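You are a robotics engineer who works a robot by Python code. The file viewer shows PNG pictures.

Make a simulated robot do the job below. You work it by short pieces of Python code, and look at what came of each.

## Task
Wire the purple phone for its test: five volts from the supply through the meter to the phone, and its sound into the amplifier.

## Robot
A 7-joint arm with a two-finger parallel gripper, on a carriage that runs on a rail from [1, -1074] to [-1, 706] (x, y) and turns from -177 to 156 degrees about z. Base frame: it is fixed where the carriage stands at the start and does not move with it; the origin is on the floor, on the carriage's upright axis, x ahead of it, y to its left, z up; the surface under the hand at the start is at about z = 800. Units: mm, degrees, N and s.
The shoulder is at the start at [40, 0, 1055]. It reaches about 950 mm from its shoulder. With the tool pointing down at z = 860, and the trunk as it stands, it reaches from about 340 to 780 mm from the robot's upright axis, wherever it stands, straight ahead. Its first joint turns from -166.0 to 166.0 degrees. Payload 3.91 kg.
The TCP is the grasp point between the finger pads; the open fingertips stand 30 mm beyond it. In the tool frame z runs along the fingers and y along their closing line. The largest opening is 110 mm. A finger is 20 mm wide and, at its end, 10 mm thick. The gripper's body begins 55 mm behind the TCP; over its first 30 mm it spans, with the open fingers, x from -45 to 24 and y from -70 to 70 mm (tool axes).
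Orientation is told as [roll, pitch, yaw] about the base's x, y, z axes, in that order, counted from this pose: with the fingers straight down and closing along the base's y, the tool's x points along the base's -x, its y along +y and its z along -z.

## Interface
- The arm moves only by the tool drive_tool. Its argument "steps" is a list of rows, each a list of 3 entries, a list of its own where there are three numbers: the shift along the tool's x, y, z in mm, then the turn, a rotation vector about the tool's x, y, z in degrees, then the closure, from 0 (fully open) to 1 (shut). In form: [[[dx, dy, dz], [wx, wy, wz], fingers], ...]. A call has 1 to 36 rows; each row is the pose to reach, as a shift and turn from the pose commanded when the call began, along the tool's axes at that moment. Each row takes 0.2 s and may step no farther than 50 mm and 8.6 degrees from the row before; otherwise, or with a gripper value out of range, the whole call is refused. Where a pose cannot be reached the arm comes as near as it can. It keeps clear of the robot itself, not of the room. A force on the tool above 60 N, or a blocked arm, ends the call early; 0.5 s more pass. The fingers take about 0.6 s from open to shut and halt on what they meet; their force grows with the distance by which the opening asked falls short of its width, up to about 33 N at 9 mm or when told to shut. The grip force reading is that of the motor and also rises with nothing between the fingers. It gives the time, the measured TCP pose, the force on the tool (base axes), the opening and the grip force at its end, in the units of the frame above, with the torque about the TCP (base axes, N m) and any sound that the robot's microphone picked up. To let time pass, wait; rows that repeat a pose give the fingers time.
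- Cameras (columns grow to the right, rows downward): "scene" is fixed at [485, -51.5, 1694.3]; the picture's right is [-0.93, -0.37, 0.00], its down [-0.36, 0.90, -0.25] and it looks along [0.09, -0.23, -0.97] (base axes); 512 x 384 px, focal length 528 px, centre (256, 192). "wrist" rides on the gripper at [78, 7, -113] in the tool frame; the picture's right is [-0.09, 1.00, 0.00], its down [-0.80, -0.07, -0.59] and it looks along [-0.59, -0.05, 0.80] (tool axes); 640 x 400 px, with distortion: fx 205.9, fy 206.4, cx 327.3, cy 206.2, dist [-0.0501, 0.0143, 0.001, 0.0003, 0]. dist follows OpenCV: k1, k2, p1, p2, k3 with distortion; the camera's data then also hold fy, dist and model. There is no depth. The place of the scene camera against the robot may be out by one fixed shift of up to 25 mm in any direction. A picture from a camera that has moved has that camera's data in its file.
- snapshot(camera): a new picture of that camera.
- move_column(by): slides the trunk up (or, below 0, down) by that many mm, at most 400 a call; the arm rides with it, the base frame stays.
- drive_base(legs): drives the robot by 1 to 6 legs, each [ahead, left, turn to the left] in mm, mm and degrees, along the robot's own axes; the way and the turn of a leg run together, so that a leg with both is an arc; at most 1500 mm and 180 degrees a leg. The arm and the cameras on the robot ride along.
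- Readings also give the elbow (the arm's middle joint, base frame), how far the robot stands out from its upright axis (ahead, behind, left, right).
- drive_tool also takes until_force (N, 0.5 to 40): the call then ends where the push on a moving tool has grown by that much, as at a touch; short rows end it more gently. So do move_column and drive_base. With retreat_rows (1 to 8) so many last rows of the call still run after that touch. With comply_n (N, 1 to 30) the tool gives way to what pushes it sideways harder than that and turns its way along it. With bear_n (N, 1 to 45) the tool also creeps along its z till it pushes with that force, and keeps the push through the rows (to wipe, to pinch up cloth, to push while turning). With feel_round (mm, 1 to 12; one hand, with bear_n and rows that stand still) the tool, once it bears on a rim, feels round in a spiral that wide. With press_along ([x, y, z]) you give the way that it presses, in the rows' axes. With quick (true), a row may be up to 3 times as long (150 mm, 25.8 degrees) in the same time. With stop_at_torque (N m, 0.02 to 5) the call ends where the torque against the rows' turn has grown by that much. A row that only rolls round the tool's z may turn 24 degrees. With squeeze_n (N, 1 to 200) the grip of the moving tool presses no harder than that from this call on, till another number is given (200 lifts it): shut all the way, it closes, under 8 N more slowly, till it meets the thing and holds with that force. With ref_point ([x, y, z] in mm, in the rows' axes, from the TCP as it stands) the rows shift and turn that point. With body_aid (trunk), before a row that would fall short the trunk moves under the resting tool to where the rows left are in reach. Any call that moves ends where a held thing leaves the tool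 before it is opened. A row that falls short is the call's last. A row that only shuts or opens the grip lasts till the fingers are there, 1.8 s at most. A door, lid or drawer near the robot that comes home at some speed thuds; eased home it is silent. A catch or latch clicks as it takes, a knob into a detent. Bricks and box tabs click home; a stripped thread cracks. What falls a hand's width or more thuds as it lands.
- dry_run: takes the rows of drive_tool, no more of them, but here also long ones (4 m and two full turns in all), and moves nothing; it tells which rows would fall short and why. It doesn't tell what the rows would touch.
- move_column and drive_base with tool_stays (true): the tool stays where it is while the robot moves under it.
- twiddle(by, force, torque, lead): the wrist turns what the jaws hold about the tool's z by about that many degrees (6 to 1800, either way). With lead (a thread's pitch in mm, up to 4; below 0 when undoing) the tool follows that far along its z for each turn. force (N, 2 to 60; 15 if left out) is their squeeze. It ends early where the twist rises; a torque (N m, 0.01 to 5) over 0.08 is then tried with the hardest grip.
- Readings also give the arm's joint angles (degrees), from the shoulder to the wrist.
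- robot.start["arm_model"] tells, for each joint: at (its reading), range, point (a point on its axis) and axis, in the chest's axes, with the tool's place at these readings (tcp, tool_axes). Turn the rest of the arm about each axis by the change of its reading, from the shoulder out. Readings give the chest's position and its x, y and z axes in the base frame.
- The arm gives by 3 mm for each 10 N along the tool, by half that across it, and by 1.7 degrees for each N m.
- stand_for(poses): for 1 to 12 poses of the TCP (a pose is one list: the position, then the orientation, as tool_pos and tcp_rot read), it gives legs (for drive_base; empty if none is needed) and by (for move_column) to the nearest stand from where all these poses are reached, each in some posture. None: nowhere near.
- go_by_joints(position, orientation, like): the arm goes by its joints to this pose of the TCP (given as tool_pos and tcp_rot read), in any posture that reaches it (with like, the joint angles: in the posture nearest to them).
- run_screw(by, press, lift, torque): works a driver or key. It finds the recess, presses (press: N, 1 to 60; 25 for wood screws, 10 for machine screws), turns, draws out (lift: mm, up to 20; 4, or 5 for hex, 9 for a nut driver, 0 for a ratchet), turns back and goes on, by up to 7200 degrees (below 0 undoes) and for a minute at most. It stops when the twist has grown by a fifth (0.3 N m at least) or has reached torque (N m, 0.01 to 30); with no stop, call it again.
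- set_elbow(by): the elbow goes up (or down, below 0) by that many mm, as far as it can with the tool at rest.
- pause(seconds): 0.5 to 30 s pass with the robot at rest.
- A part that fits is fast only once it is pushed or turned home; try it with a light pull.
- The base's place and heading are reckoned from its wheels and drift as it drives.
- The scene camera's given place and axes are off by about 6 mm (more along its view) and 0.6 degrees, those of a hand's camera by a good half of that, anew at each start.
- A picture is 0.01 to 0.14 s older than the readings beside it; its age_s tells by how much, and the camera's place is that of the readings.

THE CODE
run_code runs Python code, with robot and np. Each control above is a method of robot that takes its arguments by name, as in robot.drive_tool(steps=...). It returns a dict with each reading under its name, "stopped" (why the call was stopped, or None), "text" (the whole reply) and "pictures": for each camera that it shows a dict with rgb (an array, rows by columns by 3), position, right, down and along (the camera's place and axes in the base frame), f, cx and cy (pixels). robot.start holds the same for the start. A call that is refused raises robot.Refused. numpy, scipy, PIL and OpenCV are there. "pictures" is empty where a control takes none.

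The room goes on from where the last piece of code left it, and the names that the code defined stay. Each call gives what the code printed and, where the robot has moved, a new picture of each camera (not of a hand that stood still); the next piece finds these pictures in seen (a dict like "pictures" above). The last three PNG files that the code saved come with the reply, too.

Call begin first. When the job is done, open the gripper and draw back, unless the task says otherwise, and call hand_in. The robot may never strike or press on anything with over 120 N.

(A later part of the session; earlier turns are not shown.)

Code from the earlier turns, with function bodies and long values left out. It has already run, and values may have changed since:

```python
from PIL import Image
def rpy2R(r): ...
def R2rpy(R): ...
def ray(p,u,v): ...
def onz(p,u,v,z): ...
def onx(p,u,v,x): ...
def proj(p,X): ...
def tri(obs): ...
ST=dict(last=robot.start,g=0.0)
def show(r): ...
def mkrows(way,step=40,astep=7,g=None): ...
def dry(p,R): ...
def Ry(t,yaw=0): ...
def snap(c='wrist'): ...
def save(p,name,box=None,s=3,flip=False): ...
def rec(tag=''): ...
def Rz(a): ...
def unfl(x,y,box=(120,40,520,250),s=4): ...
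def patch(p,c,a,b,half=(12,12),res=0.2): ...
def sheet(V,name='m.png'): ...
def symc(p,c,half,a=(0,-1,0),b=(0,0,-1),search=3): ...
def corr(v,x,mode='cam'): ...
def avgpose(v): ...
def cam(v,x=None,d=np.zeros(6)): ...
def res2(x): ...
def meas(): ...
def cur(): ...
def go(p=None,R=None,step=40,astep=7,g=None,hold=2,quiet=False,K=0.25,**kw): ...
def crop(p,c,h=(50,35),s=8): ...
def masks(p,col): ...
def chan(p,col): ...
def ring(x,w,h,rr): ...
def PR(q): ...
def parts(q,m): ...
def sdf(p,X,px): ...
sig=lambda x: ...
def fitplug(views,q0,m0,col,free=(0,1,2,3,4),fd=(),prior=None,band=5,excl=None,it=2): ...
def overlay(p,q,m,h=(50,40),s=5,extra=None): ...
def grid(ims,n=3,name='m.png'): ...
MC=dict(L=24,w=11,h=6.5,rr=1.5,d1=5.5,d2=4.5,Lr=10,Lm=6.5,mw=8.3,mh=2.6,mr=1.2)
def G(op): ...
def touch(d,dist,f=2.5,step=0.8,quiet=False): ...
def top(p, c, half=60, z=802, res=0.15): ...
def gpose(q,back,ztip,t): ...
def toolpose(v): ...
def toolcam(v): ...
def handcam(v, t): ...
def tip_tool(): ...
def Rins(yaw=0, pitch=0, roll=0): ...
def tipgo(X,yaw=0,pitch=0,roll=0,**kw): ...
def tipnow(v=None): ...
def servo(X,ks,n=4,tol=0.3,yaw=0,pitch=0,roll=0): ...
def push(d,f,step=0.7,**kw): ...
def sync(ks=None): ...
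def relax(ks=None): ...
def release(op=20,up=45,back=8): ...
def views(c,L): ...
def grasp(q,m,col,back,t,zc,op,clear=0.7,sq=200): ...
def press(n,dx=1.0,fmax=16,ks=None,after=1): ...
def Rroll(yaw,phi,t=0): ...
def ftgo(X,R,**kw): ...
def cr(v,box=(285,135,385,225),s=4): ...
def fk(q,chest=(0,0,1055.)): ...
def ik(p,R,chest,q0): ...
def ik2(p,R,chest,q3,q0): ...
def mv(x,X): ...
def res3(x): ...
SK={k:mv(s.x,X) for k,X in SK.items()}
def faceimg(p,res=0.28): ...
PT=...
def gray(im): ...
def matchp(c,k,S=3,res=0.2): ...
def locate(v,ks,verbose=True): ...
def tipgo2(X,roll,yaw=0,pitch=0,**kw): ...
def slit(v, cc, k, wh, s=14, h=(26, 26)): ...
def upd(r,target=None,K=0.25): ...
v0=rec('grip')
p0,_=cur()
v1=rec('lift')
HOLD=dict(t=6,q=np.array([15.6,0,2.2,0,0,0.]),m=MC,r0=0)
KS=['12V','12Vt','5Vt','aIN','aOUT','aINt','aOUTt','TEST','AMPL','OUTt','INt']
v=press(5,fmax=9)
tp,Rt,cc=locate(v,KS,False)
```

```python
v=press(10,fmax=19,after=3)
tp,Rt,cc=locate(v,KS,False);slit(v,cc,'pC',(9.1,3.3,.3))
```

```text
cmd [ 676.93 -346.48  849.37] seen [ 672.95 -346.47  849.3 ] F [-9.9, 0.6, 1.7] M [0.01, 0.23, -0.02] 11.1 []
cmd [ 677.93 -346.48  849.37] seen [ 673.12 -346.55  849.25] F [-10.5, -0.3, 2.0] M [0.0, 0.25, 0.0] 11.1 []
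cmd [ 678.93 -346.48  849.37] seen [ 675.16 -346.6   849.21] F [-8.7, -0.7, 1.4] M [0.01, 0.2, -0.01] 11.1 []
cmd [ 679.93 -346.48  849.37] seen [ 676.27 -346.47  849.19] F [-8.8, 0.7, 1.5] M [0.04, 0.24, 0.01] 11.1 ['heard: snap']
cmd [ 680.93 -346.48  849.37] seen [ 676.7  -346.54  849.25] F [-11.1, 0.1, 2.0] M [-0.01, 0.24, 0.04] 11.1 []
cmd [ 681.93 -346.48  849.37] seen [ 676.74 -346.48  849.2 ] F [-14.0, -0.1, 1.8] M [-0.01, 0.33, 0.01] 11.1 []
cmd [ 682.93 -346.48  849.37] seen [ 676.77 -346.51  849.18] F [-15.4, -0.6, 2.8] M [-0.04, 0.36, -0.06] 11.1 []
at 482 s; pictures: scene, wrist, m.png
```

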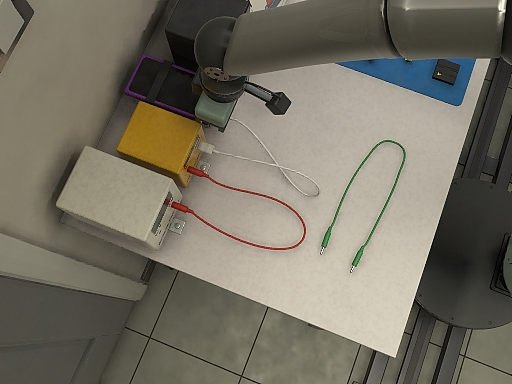

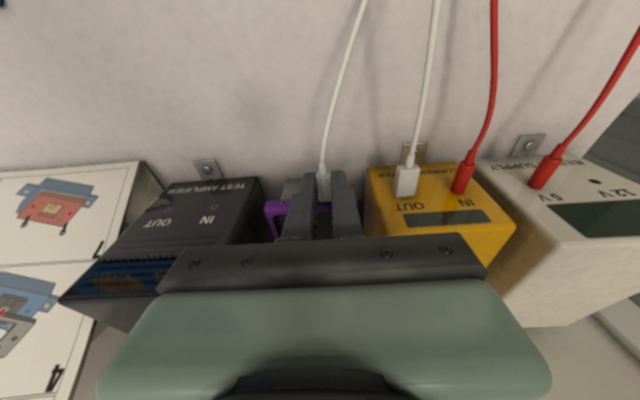

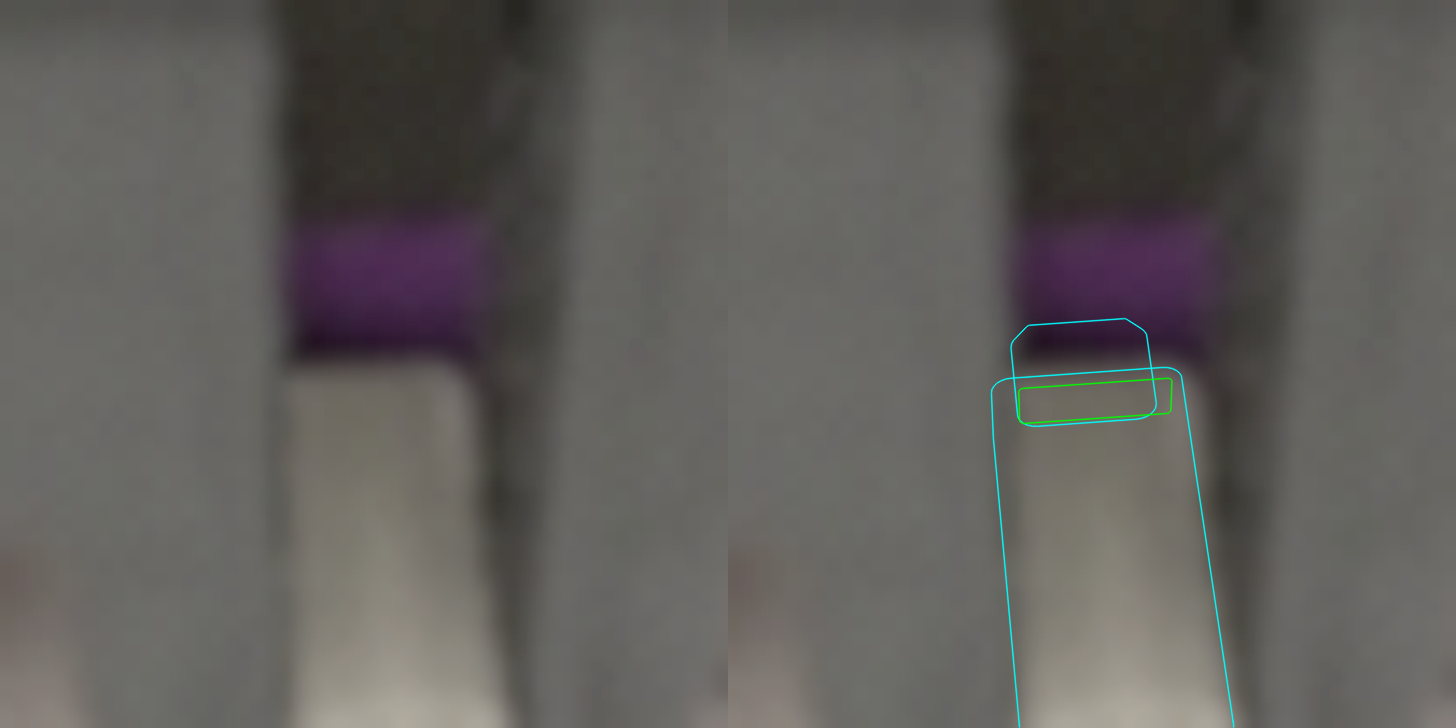

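```python
relax();r=go(g=G(20),hold=3,squeeze_n=200,quiet=True);release(20,up=60)
ftgo([560,-370,950],Ry(12,0),g=G(60),quiet=True)
v=cam(rec('look'));save(v,'m0.png',(100,0,540,250),3.5,True)
ftgo([420,-250,950],Ry(0,60),quiet=True)
r=ftgo([395,-215,900],Ry(5,90),hold=3)
v=cam(rec('look'));Image.fromarray(top(v,[390,-245],70,804.5,0.17)).save('m.png')
```

```text
relaxed [-0.6, 0.1, -0.2] [0.02, -0.01, 0.01]
open [-0.7, -0.2, 0.1] 19.9
[-0.1, -0.3, -1.2]
{'stopped': None, 't': 493.4, 'tool_pos': [395.4, -218.2, 929.6], 'tcp_rot': [0.1, -4.9, 90.1], 'force': [-0.7, 0.4, 0.3], 'moment': [0.02, -0.02, -0.03], 'opening': 60.0, 'finger_force': 0.0, 'joint angles': [-16.4, 21.1, 16.8, 122.5, -3.0, 34.7, -55.7]}
at 493 s; pictures: scene, wrist, m0.png, m.png
```

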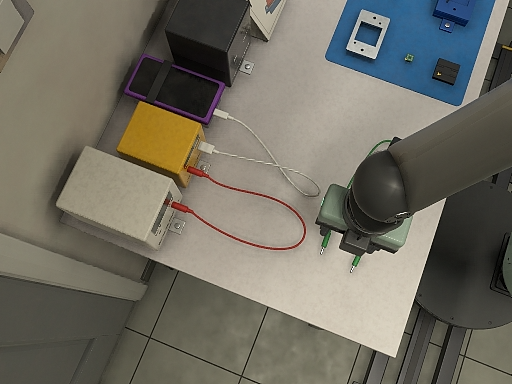

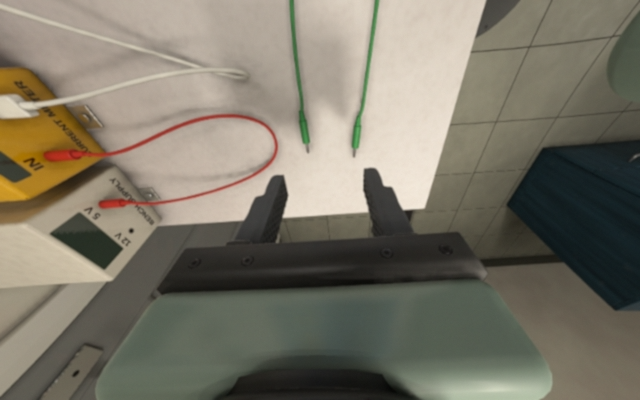

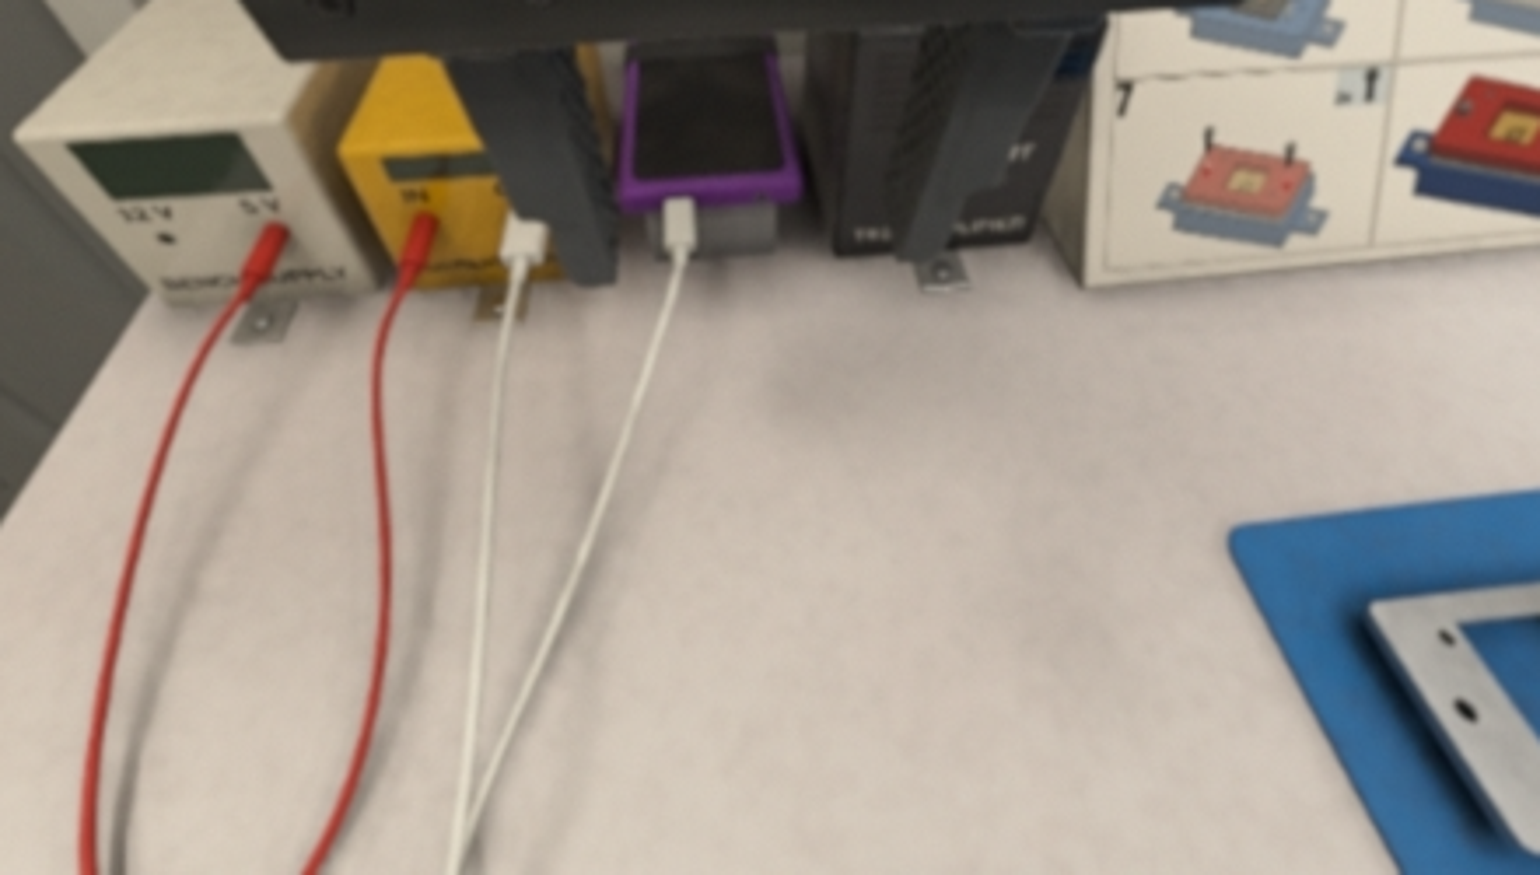

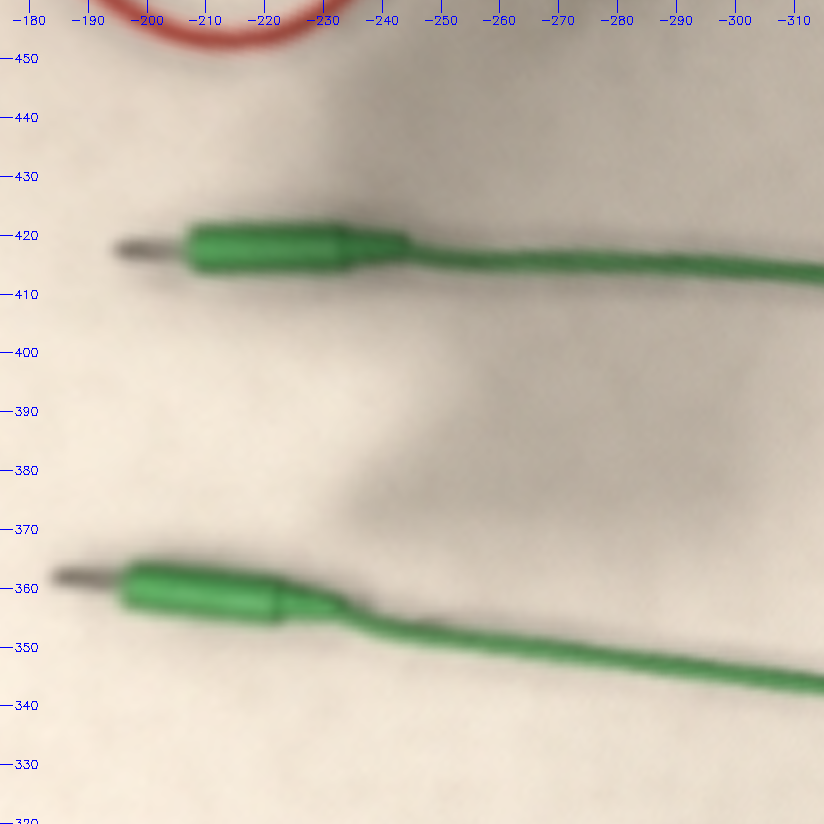

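```python
vs=[v]
for X,R in[([440,-215,860],Ry(12,5)),([405,-195,850],Ry(15,120))]:
    r=ftgo(X,R,g=G(70),hold=3,quiet=True);vs.append(cam(rec('g')));print(r['joint angles'])
MG=dict(L=25,w=8.6,h=8.6,rr=99,d1=6.3,d2=4.8,Lr=10.5,Lm=14,mw=3.5,mh=3.5,mr=99,round=True)
q1,m,e=fitplug(vs,[417.6,-208.5,804.3,91,0,0],MG,'g',fd=('L','w','d1'));print(q1,m['L'],m['w'],m['d1'],e)
q2,m2,e=fitplug(vs,[360.7,-197.5,804.3,83.5,0,0],MG,'g',fd=('L','w','d1'));print(q2,m2['L'],m2['w'],e)
grid([overlay(x,q1,m) for x in vs]+[overlay(x,q2,m2) for x in vs],3)
```

```text
[-47.0, 27.1, -16.0, 122.7, 3.7, 20.5, 25.2]
[6.0, 37.0, 40.5, 118.5, -14.9, 32.7, -79.0]
[ 417.09 -208.42  805.66   90.91   -0.72    0.  ] 25.318746071342243 8.9944318596813 7.783299377773212 0.11518570696751632
[ 360.14 -197.32  805.68   83.95    0.33    0.  ] 25.569261552570584 9.236048567744806 0.13879296888425752
at 501 s; pictures: scene, wrist, m.png
```

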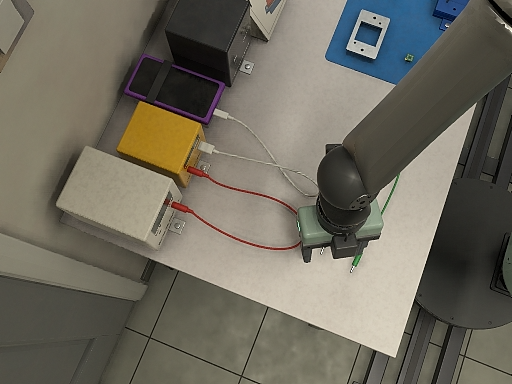

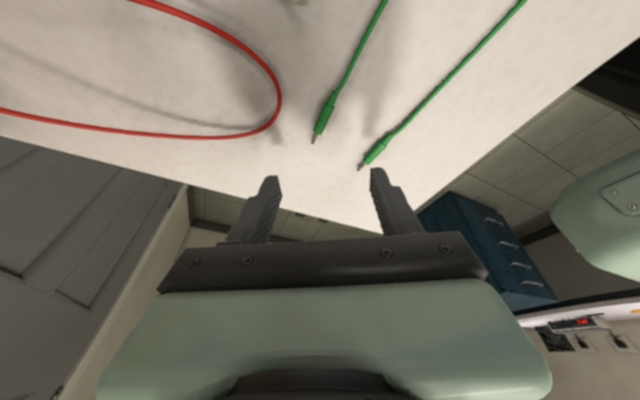

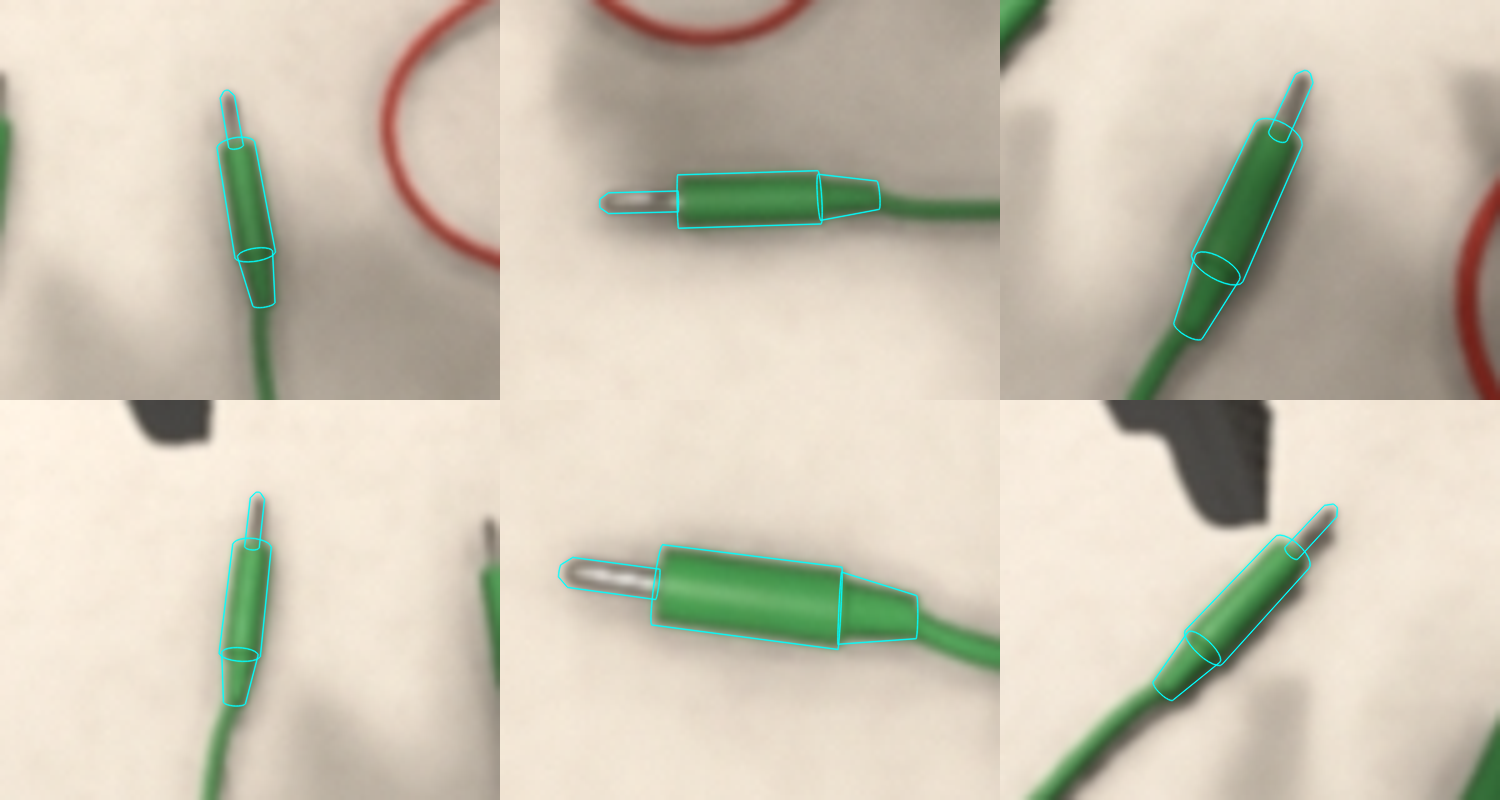

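```python
MG.update(L=25.3,w=9,h=9,d1=7.5)
def grasp2(q,m,col,back,t,op=20,sq=30):
    zt=800.15+10*np.sin(np.radians(t))
    gp,gR=gpose(q,back,zt,t)
    go(gp+[0,0,22],gR,g=G(op),hold=3,quiet=True)
    r=go(gp+[0,0,2],gR,step=2.5,hold=2,until_force=3,quiet=True)
    r=go(gp-[0,0,2.5],gR,step=0.5,hold=1,until_force=2,quiet=True)
    v=rec('pregrip');tp,Rt=toolpose(v);print('ft',tp+30*Rt[:,2],'want',zt,R2rpy(Rt))
    zrel=4.3-10*np.sin(np.radians(t))
    qq,_,e=fitplug([handcam(v,t)],[back,0,zrel,0,0,0],m,col,free=(0,1,3));print('before',qq,e)
    r=go(g=1,hold=6,squeeze_n=sq)
    p0,_=cur();r=go(p0+[0,0,50],step=8,hold=2,quiet=True)
    v2=rec('lift')
    H=dict(t=t,q=np.array([qq[0],0,zrel,0,0,0.]),m=m,r0=0)
    grid([overlay(handcam(v,t),qq,m,h=(30,38),s=10),overlay(handcam(v2,t),H['q'],m,h=(30,38),s=10)],2)
    return H
HOLD=grasp2(q1,MG,'g',16,13)
```

```text
{'stopped': "stopped in row 6: the force on the tool changed by as much as was asked; the commanded pose now lies on the row's line, as far along as the tool got", 't': 506.5, 'tool_pos': [416.1, -230.2, 831.4], 'tcp_rot': [0.0, -13.1, 91.1], 'force': [-0.5, 0.0, 0.1], 'moment': [0.01, -0.02, 0.0], 'opening': 19.5, 'finger_force': 0.0, 'joint angles': [-2.0, 36.9, 26.4, 123.6, -11.4, 17.8, -57.3]}
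ft [ 416.05 -224.29  802.22] want 802.3995105434386 [  0.01 -13.01  91.11]
before [16.61 -0.46  2.05 -0.23  0.    0.  ] 0.13016120766673567
{'stopped': None, 't': 508.3, 'tool_pos': [416.1, -230.2, 831.4], 'tcp_rot': [0.0, -13.1, 91.1], 'force': [-0.5, 0.2, -0.5], 'moment': [0.02, -0.03, -0.02], 'opening': 7.6, 'finger_force': 33.0, 'joint angles': [-2.0, 36.9, 26.4, 123.6, -11.4, 17.8, -57.3]}
at 510 s; pictures: scene, wrist, m.png
```

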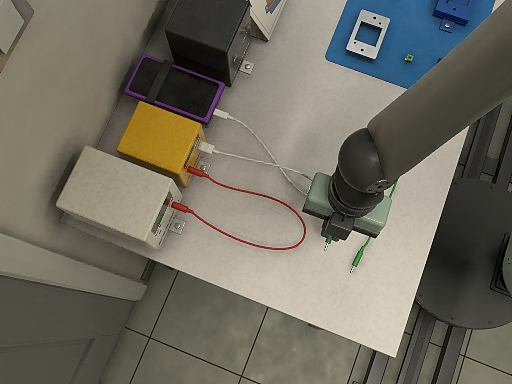

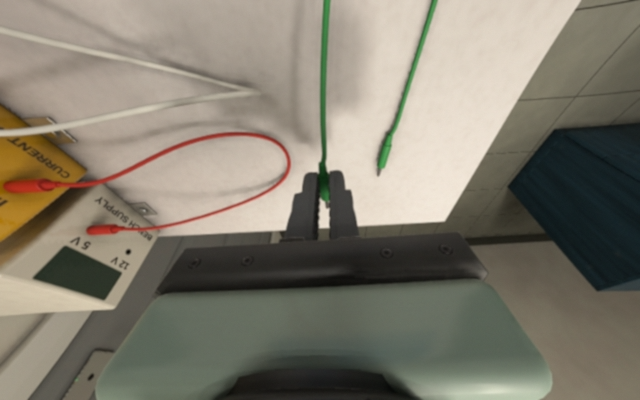

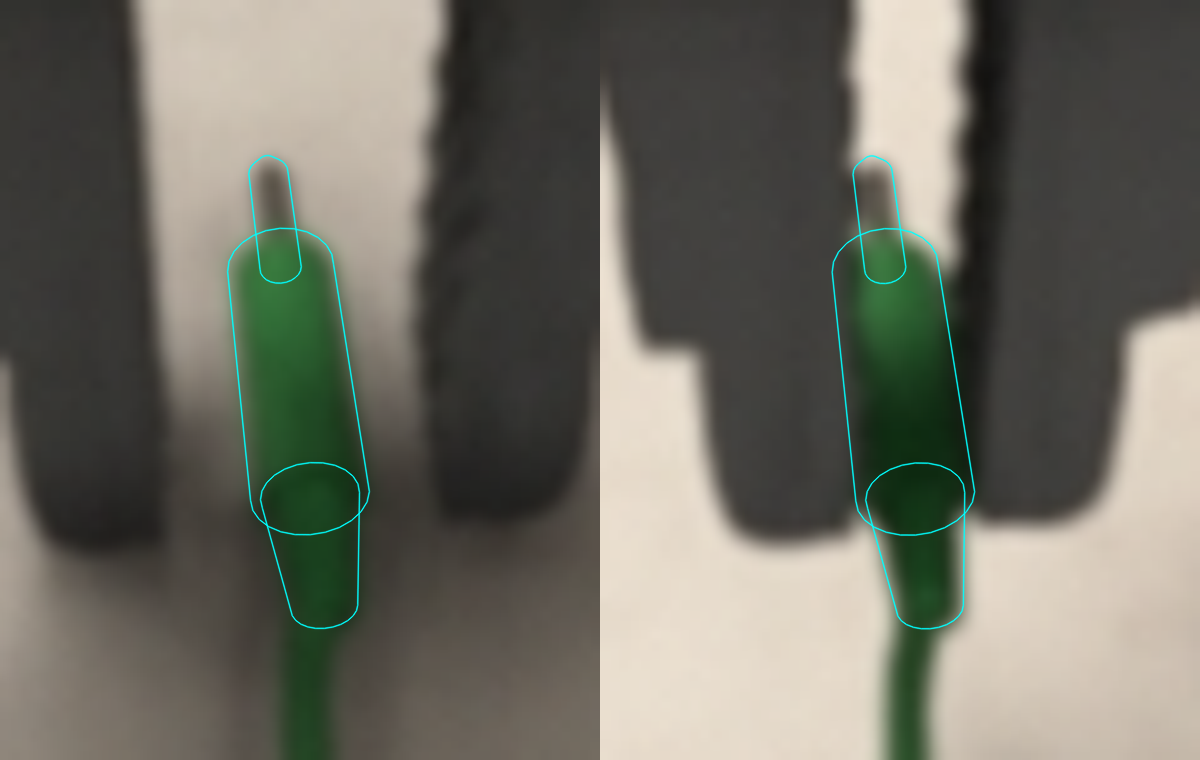

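```python
HOLD['q'][2]=1.85
tipgo([430,-240,930],80,step=15,astep=5,hold=0,quiet=True)
tipgo([520,-370,930],40,step=15,astep=5,hold=0,quiet=True)
tipgo([600,-445,900],0,step=15,astep=5,hold=0,quiet=True)
r=tipgo([648,-445,850],0,step=10,astep=5,hold=3)
KS=['12V','12Vt','5Vt','INt','OUTt','pJ','aOUT','aOUTt','AMPL','mdl']
v=rec('pre');tp,Rt,cc=locate(v,KS);slit(v,cc,'aIN',(4.2,4.2,9))
```

```text
{'stopped': None, 't': 518.6, 'tool_pos': [609.5, -445.0, 877.2], 'tcp_rot': [0.0, -13.0, -0.2], 'force': [0.0, -0.6, 0.4], 'moment': [-0.03, 0.0, 0.0], 'opening': 7.6, 'finger_force': 32.9, 'joint angles': [0.1, 38.2, 0.8, 102.1, -1.5, 26.7, 2.0]}
   INt 0.84 [0.13 0.86];   OUTt 0.87 [0.11 0.38];   pJ 0.26 [-0.26  0.28];   aOUT 0.65 [-0.84  1.14];   AMPL 0.47 [ 1.55 -0.2 ];   mdl 0.98 [ 0.34 -0.11];
n 2 d [ 0.    0.2   0.02 -0.    0.01 -0.02] tip [ 646.82 -445.17  849.59] rpy [ -0.01 -12.98  -0.19] est tip [ 647.72 -445.03  849.95]
at 519 s; pictures: scene, wrist, m.png
```

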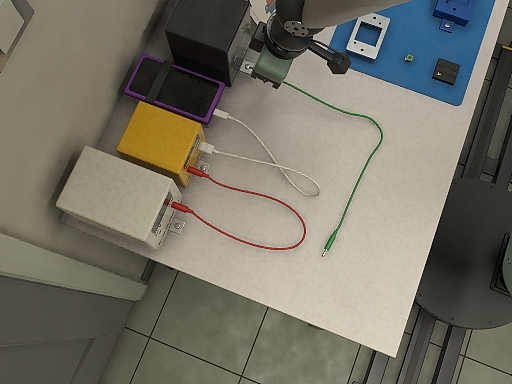

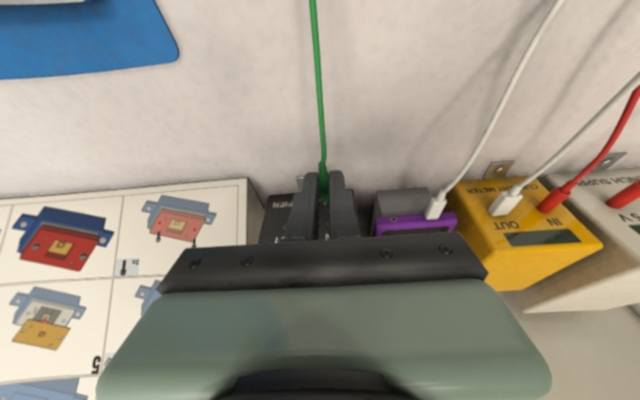

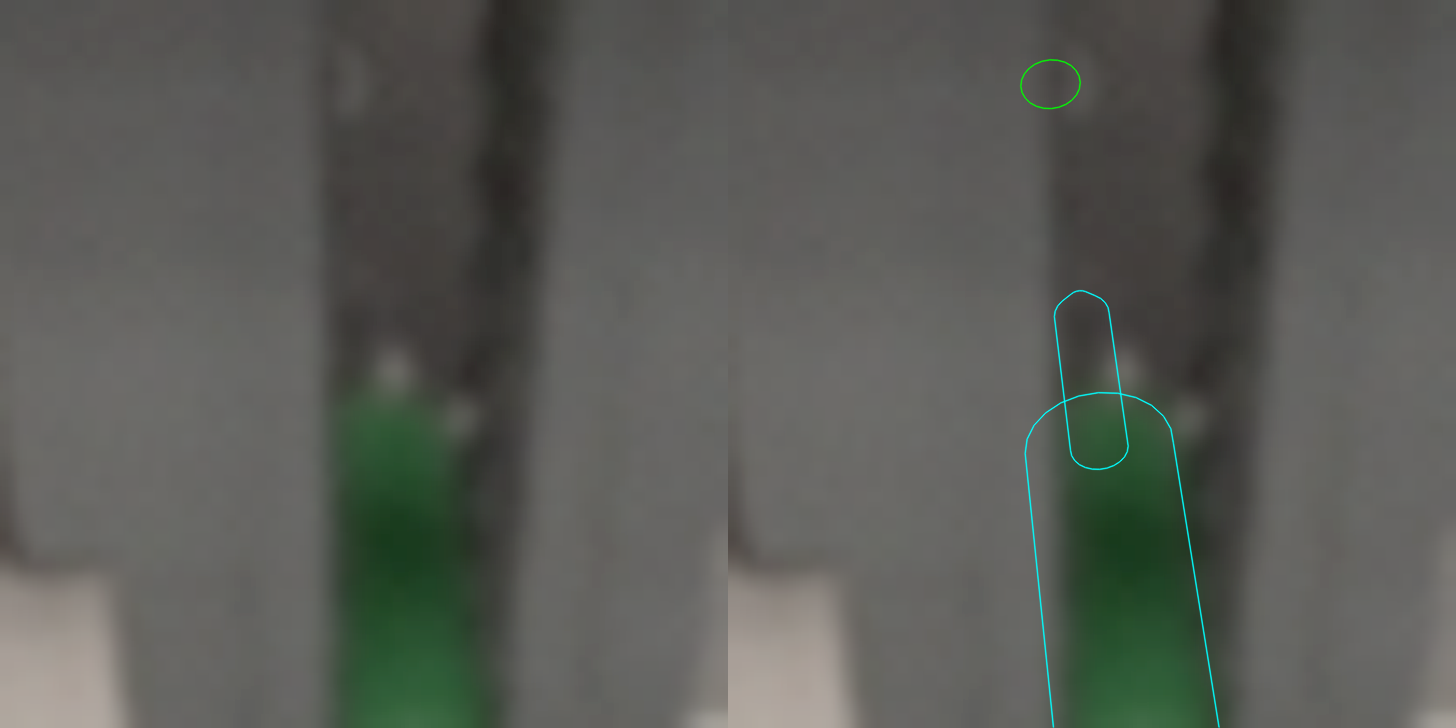

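```python
PT.update(FIER=((-499,819.5),(10,6)),pJp=((-384,849.5),(8,5)),UT=((-494,865),(9,6)),CURR=((-238,819.5),(15,6)))
KS=['5Vt','INt','OUTt','pJp','pJ','aOUT','UT','FIER','mdl','mdr','CURR','METER']
tp,Rt,cc=locate(v,KS);ST['cmd']=(tp,Rt)
tipgo(SK['aIN']-[3.5,0,0],step=3,hold=3,K=0,until_force=4,quiet=True)
v,cc=servo(SK['aIN']-[3,0,0],KS,n=4,tol=0.25)
locate(v,KS);slit(v,cc,'aIN',(4.2,4.2,9))
```

```text
INt 0.84 [0.13 0.86];   OUTt 0.87 [0.11 0.38];   pJp 0.76 [-0.09 -0.32];   pJ 0.26 [-0.26  0.28];   aOUT 0.65 [-0.84  1.14];   FIER 0.93 [ 0.94 -0.32];   mdl 0.98 [ 0.34 -0.11];   CURR 0.2 [-0.1   0.33];   METER 0.89 [0.46 0.23];
n 4 d [ 0.32  0.62 -0.32  0.01  0.02  0.03] tip [ 647.12 -444.69  849.22] rpy [  0.04 -12.97  -0.22] est tip [ 647.72 -445.03  849.95]
err [-0.3   0.42 -0.96] [  0.1  -12.94  -0.16]
err [-0.28  0.12  0.12] [  0.12 -12.95   0.33]
   INt 0.84 [-0.81  1.09];   OUTt 0.88 [-0.91  0.87];   pJp 0.65 [-1.13  0.19];   pJ 0.21 [-1.26  1.06];   aOUT 0.21 [-0.74  0.84];   UT 0.98 [-0.2   0.63];   FIER 0.94 [0.11 0.6 ];   mdl 0.98 [-0.63  0.23];   mdr 0.98 [-0.93  0.38];   CURR 0.16 [-1.51  0.09];   METER 0.88 [-0.58  0.61];
n 8 d [ 0.48 -0.68  0.13 -0.02  0.07 -0.04] tip [ 667.8  -445.32  849.41] rpy [  0.12 -12.95   0.33] est tip [ 667.8  -445.32  849.41]
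at 524 s; pictures: scene, wrist, m.png
```

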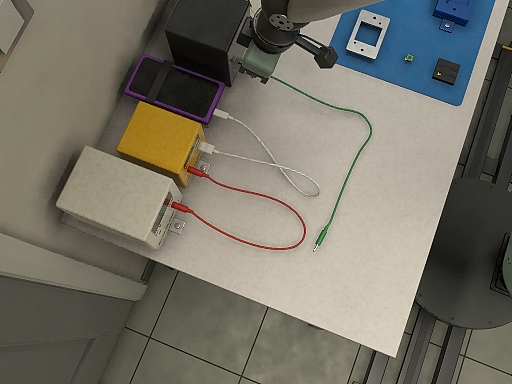

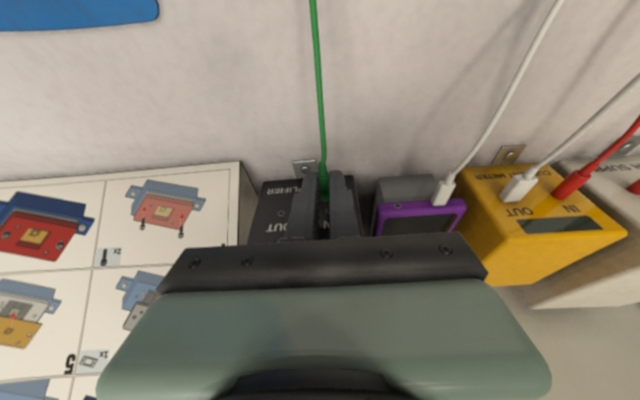

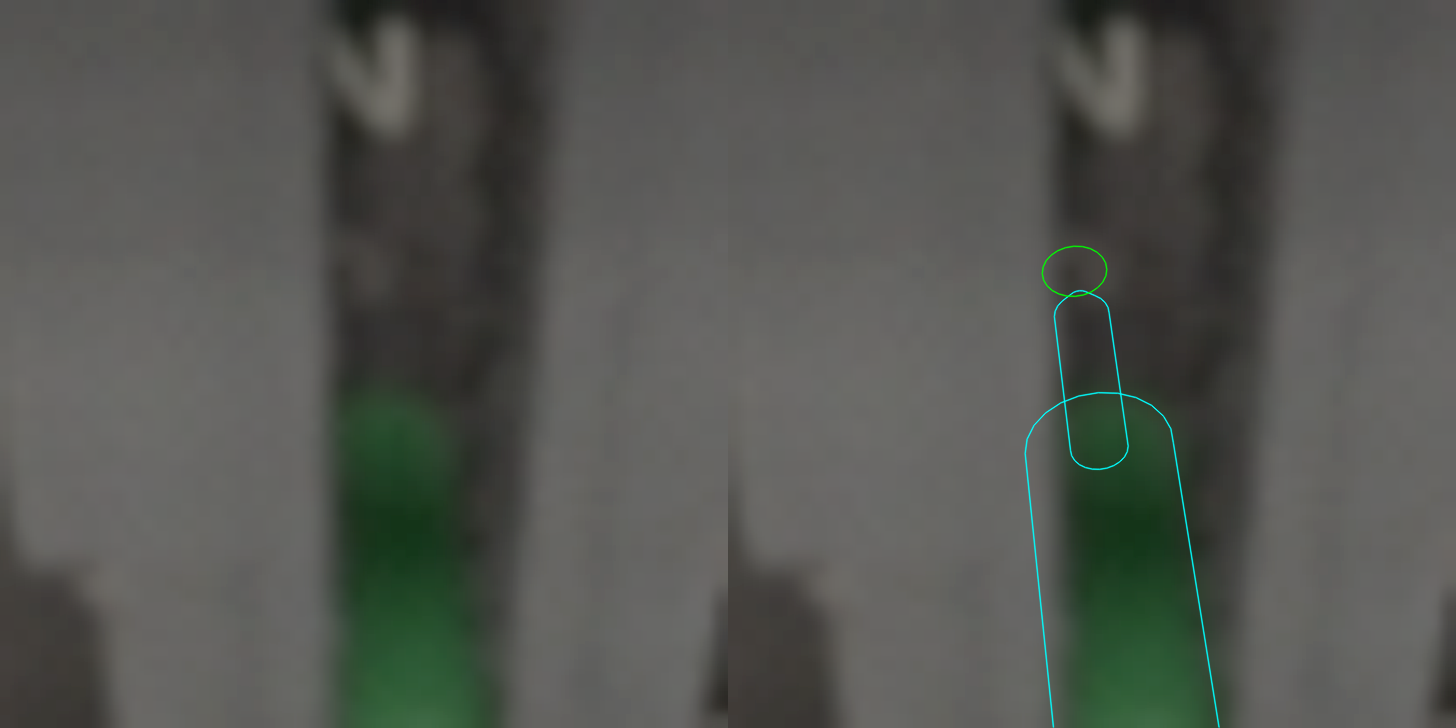

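```python
r=push([12,0.2,0],3,step=0.6)
v,cc=sync();print(tipnow())
if tipnow()[0]>672: v=press(4,fmax=8)
tp,Rt,cc=locate(v,KS,False);slit(v,cc,'aIN',(4.2,4.2,9))
```

```text
{'stopped': "stopped in row 14: the force on the tool changed by as much as was asked; the commanded pose now lies on the row's line, as far along as the tool got", 't': 528.5, 'tool_pos': [636.9, -444.0, 877.6], 'tcp_rot': [0.2, -12.9, 0.3], 'force': [-0.1, 0.9, -1.1], 'moment': [0.04, -0.05, 0.08], 'opening': 7.4, 'finger_force': 33.8, 'joint angles': [0.5, 41.1, 1.2, 96.2, -1.5, 29.7, 1.3]}
push True [-0.1, 0.9, -1.1] [0.04, -0.05, 0.08] 7.4 tip [ 674.21 -443.68  850.15]
[ 673.81 -444.63  849.36]
cmd [ 674.81 -444.63  849.36] seen [ 673.68 -444.63  849.42] F [-1.7, 2.4, 1.3] M [0.08, 0.0, 0.1] 7.4 []
cmd [ 675.81 -444.63  849.36] seen [ 674.61 -444.81  849.45] F [-3.1, 1.9, -0.7] M [0.05, 0.05, 0.07] 7.4 []
cmd [ 676.81 -444.63  849.36] seen [ 675.49 -444.73  849.27] F [-4.2, 1.8, 0.1] M [0.05, 0.07, 0.06] 7.4 []
cmd [ 677.81 -444.63  849.36] seen [ 675.95 -444.77  849.43] F [-4.7, 1.4, 1.2] M [0.05, 0.11, 0.08] 7.4 []
at 533 s; pictures: scene, wrist, m.png
```

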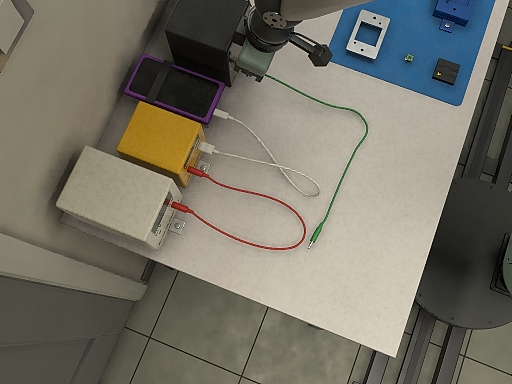

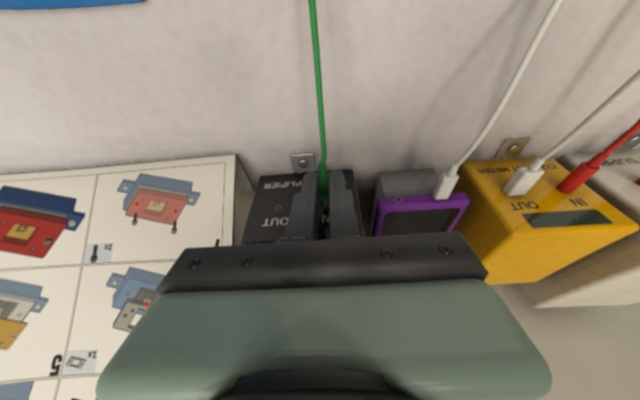

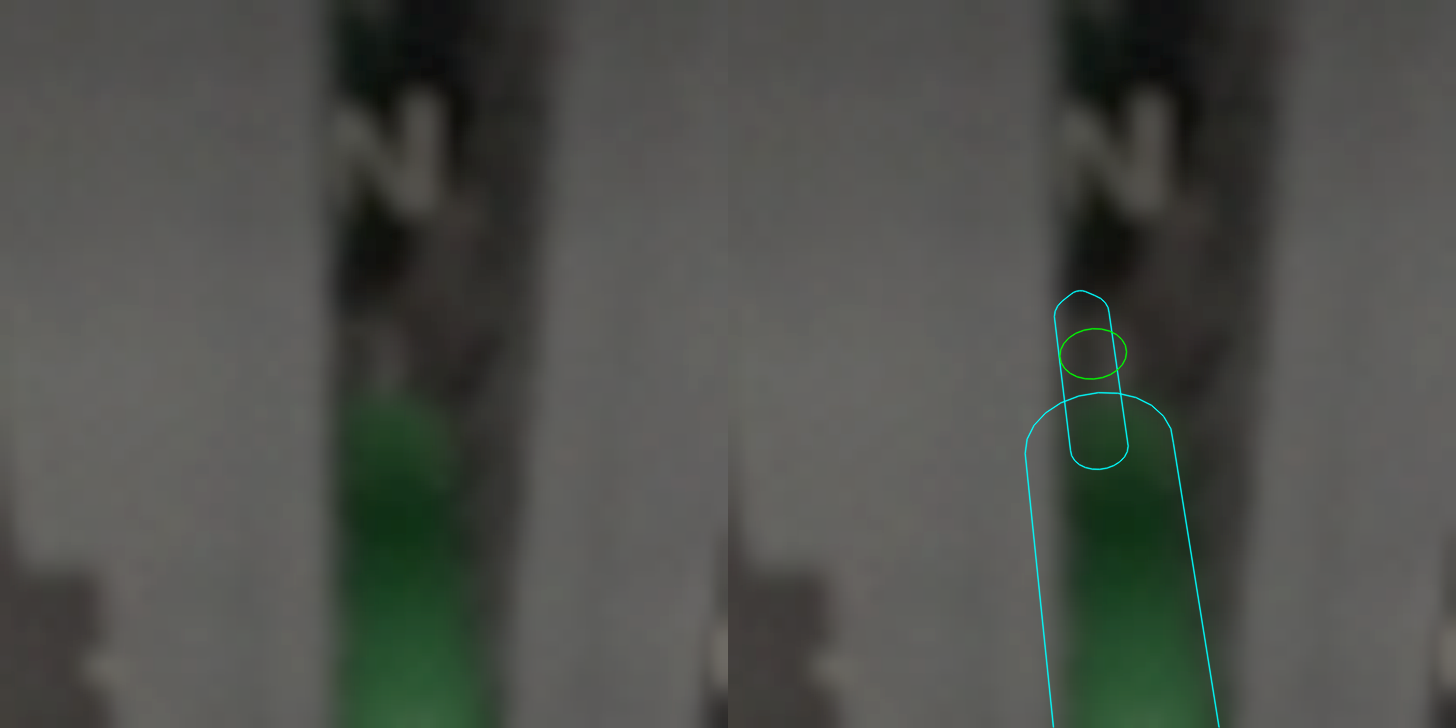

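```python
p,R=cur();ST['cmd']=(p,R);go(p+[0.5,0.3,0],R,hold=2,K=0,quiet=True)
v=press(18,fmax=18,after=4)
tp,Rt,cc=locate(v,KS,False);slit(v,cc,'aIN',(4.2,4.2,9))
```

```text
cmd [ 679.31 -444.33  849.36] seen [ 677.86 -444.58  849.25] F [-3.2, 1.7, 0.4] M [-0.01, 0.07, 0.06] 7.4 []
cmd [ 680.31 -444.33  849.36] seen [ 678.6  -444.58  849.24] F [-3.9, 1.4, 0.0] M [0.03, 0.05, 0.03] 7.4 []
cmd [ 681.31 -444.33  849.36] seen [ 678.88 -444.57  849.23] F [-4.8, 1.4, 2.0] M [0.03, 0.16, 0.03] 7.4 []
cmd [ 682.31 -444.33  849.36] seen [ 679.37 -444.57  849.28] F [-6.4, 1.0, 1.3] M [0.04, 0.17, 0.06] 7.4 []
cmd [ 683.31 -444.33  849.36] seen [ 680.29 -444.57  849.26] F [-9.0, 2.0, 0.2] M [0.0, 0.21, 0.06] 7.4 []
cmd [ 684.31 -444.33  849.36] seen [ 680.29 -444.57  849.26] F [-9.3, 1.8, 0.6] M [0.05, 0.18, 0.07] 7.4 []
cmd [ 685.31 -444.33  849.36] seen [ 680.71 -444.67  849.34] F [-9.9, 1.3, 0.1] M [0.01, 0.29, 0.04] 7.4 []
cmd [ 686.31 -444.33  849.36] seen [ 682.97 -444.58  849.22] F [-8.7, 2.4, 0.5] M [0.05, 0.21, 0.07] 7.4 []
cmd [ 687.31 -444.33  849.36] seen [ 684.21 -444.63  849.31] F [-9.0, 1.2, 0.9] M [0.05, 0.17, 0.04] 7.4 ['heard: snap']
cmd [ 688.31 -444.33  849.36] seen [ 685.13 -444.6   849.24] F [-9.1, 2.3, 1.8] M [0.02, 0.21, 0.07] 7.4 []
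cmd [ 689.31 -444.33  849.36] seen [ 685.17 -444.6   849.22] F [-10.7, 1.6, 2.2] M [0.06, 0.23, 0.04] 7.4 []
cmd [ 690.31 -444.33  849.36] seen [ 685.15 -444.61  849.25] F [-13.6, 1.2, 2.6] M [0.02, 0.3, 0.05] 7.4 []
cmd [ 691.31 -444.33  849.36] seen [ 685.21 -444.61  849.16] F [-16.1, 1.1, 3.0] M [0.05, 0.27, -0.02] 7.4 []
at 546 s; pictures: scene, wrist, m.png
```

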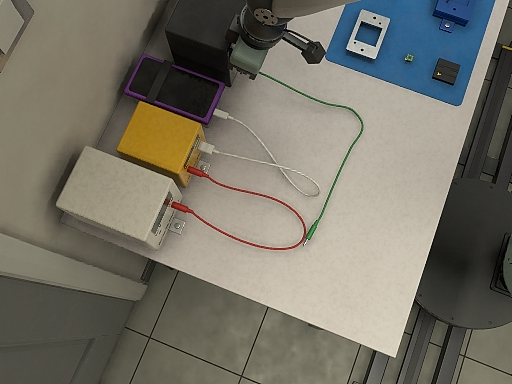

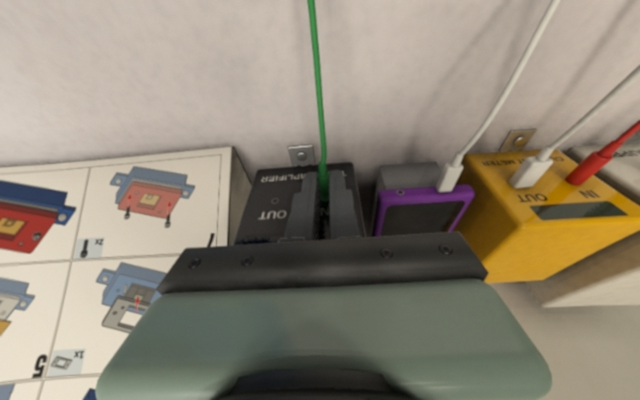

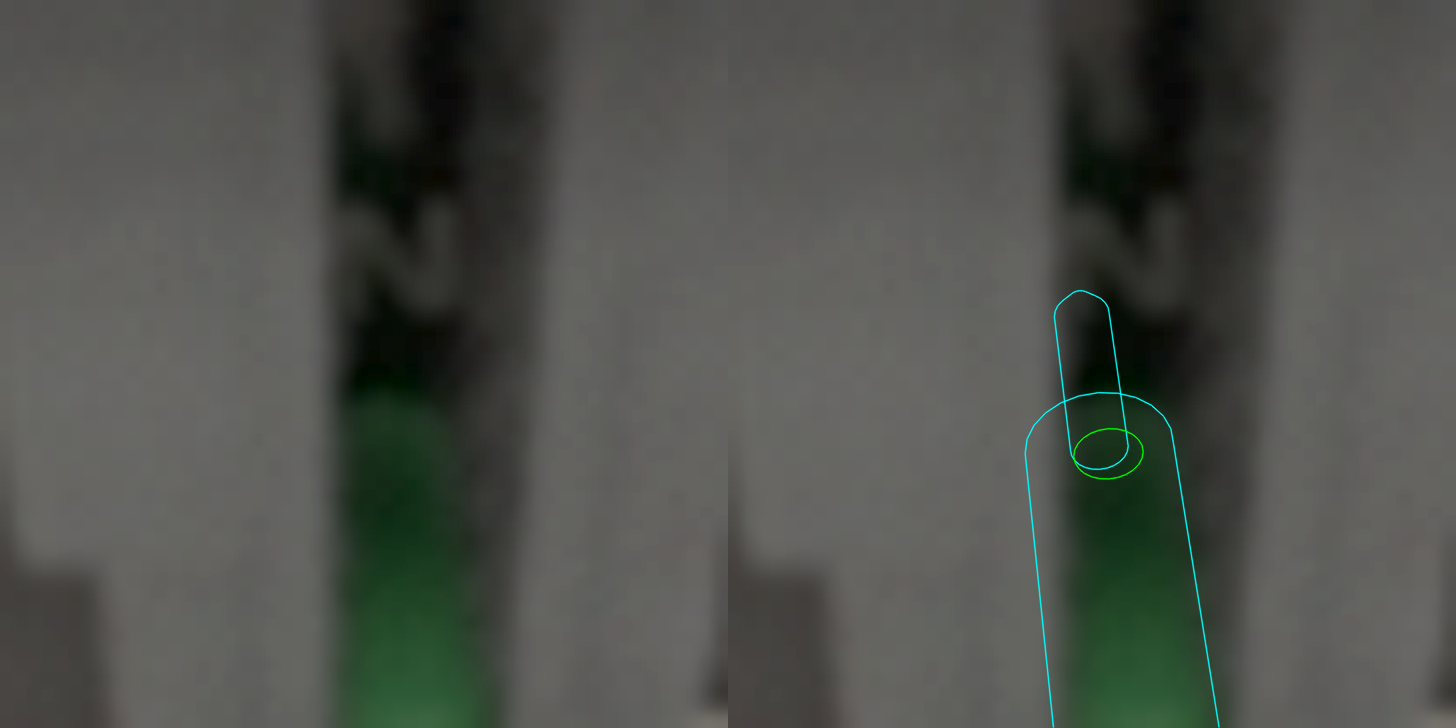

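```python
relax();r=go(g=G(20),hold=3,squeeze_n=200,quiet=True);release(20,up=60,back=14)
ftgo([540,-400,950],Ry(10,10),g=G(60),quiet=True,hold=0)
ftgo([450,-260,950],Ry(0,60),quiet=True,hold=0)
vs=[]
for X,R in[([445,-205,890],Ry(5,80)),([475,-215,885],Ry(10,0)),([425,-190,870],Ry(12,115))]:
    r=ftgo(X,R,g=G(70),hold=3,quiet=True);vs.append(cam(rec('g')))
grid([top(p,[445,-235],55,804.2,0.21) for p in vs],3)
```

```text
relaxed [-0.2, 0.1, -0.5] [0.03, 0.04, 0.03]
open [0.2, -0.1, -0.3] 19.3
[-0.3, 0.3, 0.2]
at 564 s; pictures: scene, wrist, m.png
```

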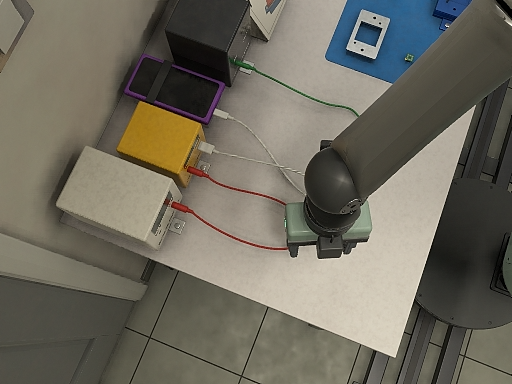

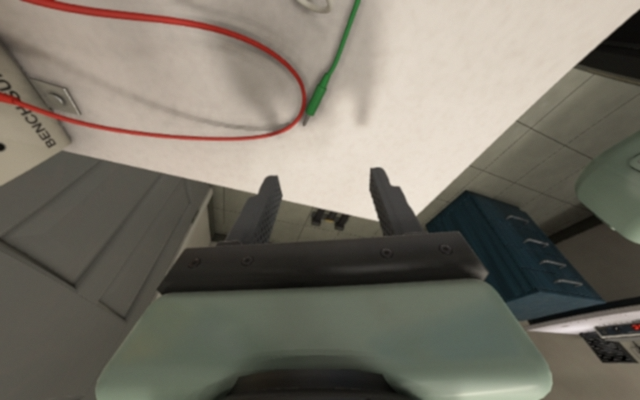

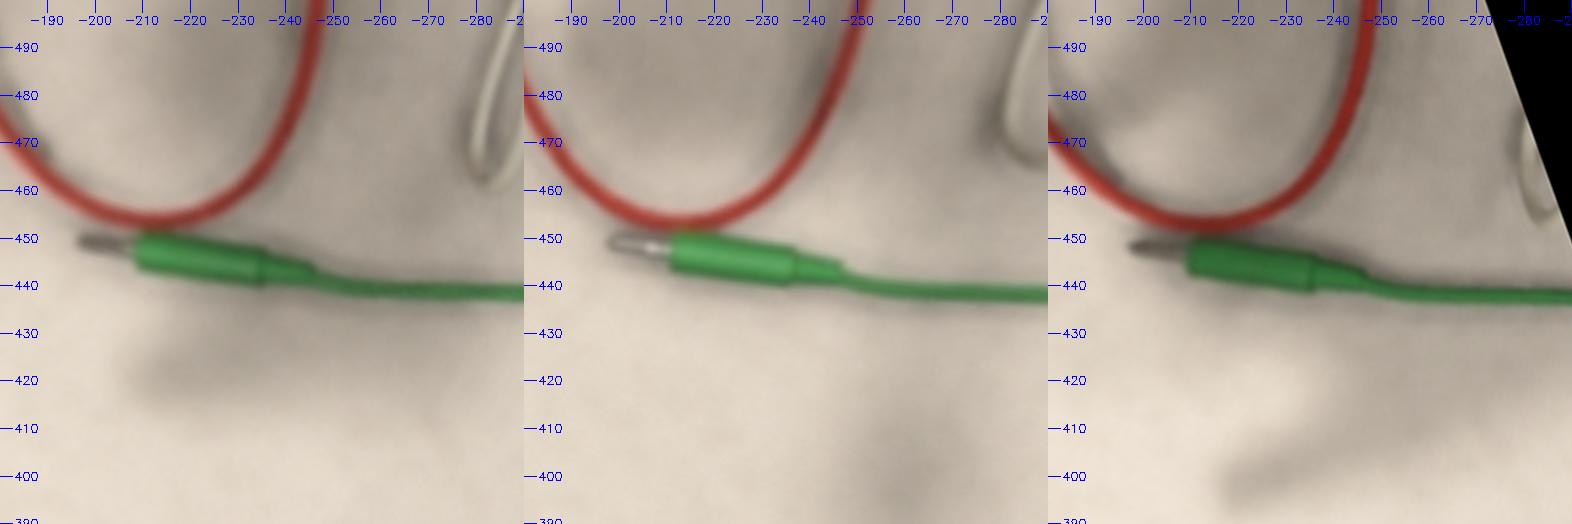

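```python
Rg=Ry(0,87)
ftgo([439.5,-260,860],Rg,g=G(14),quiet=True)
ftgo([439.5,-260,815],Rg,step=8,hold=1,until_force=3,quiet=True)
r=ftgo([439.5,-260,800.7],Rg,step=2,hold=2,until_force=3,quiet=True)
r=go(g=G(6),hold=3,quiet=True)
r=go(g=1,hold=4,squeeze_n=4)
ftgo([437,-260,805],Rg,step=3,hold=0,quiet=True)
ftgo([390,-262,805],Ry(0,95),step=8,hold=1,quiet=True)
r=ftgo([390,-262,801.5],Ry(0,95),step=2,hold=1,quiet=True)
r=go(g=G(16),hold=3,squeeze_n=200,quiet=True)
ftgo([390,-262,850],Ry(0,95),step=12,hold=0,quiet=True)
vs=[]
for X,R in[([390,-205,870],Ry(5,92)),([420,-222,865],Ry(12,5)),([375,-200,855],Ry(14,120))]:
    r=ftgo(X,R,g=G(70),hold=3,quiet=True);vs.append(cam(rec('g')))
grid([top(p,[392,-230],45,804.2,0.18) for p in vs],3)
```

```text
{'stopped': None, 't': 572.8, 'tool_pos': [439.5, -258.5, 830.7], 'tcp_rot': [-0.1, 0.1, 87.0], 'force': [-0.4, -0.1, 0.6], 'moment': [-0.02, 0.02, 0.02], 'opening': 2.6, 'finger_force': 16.9, 'joint angles': [-9.0, 37.1, 19.7, 118.7, -25.9, 28.2, -38.8]}
at 588 s; pictures: scene, wrist, m.png
```

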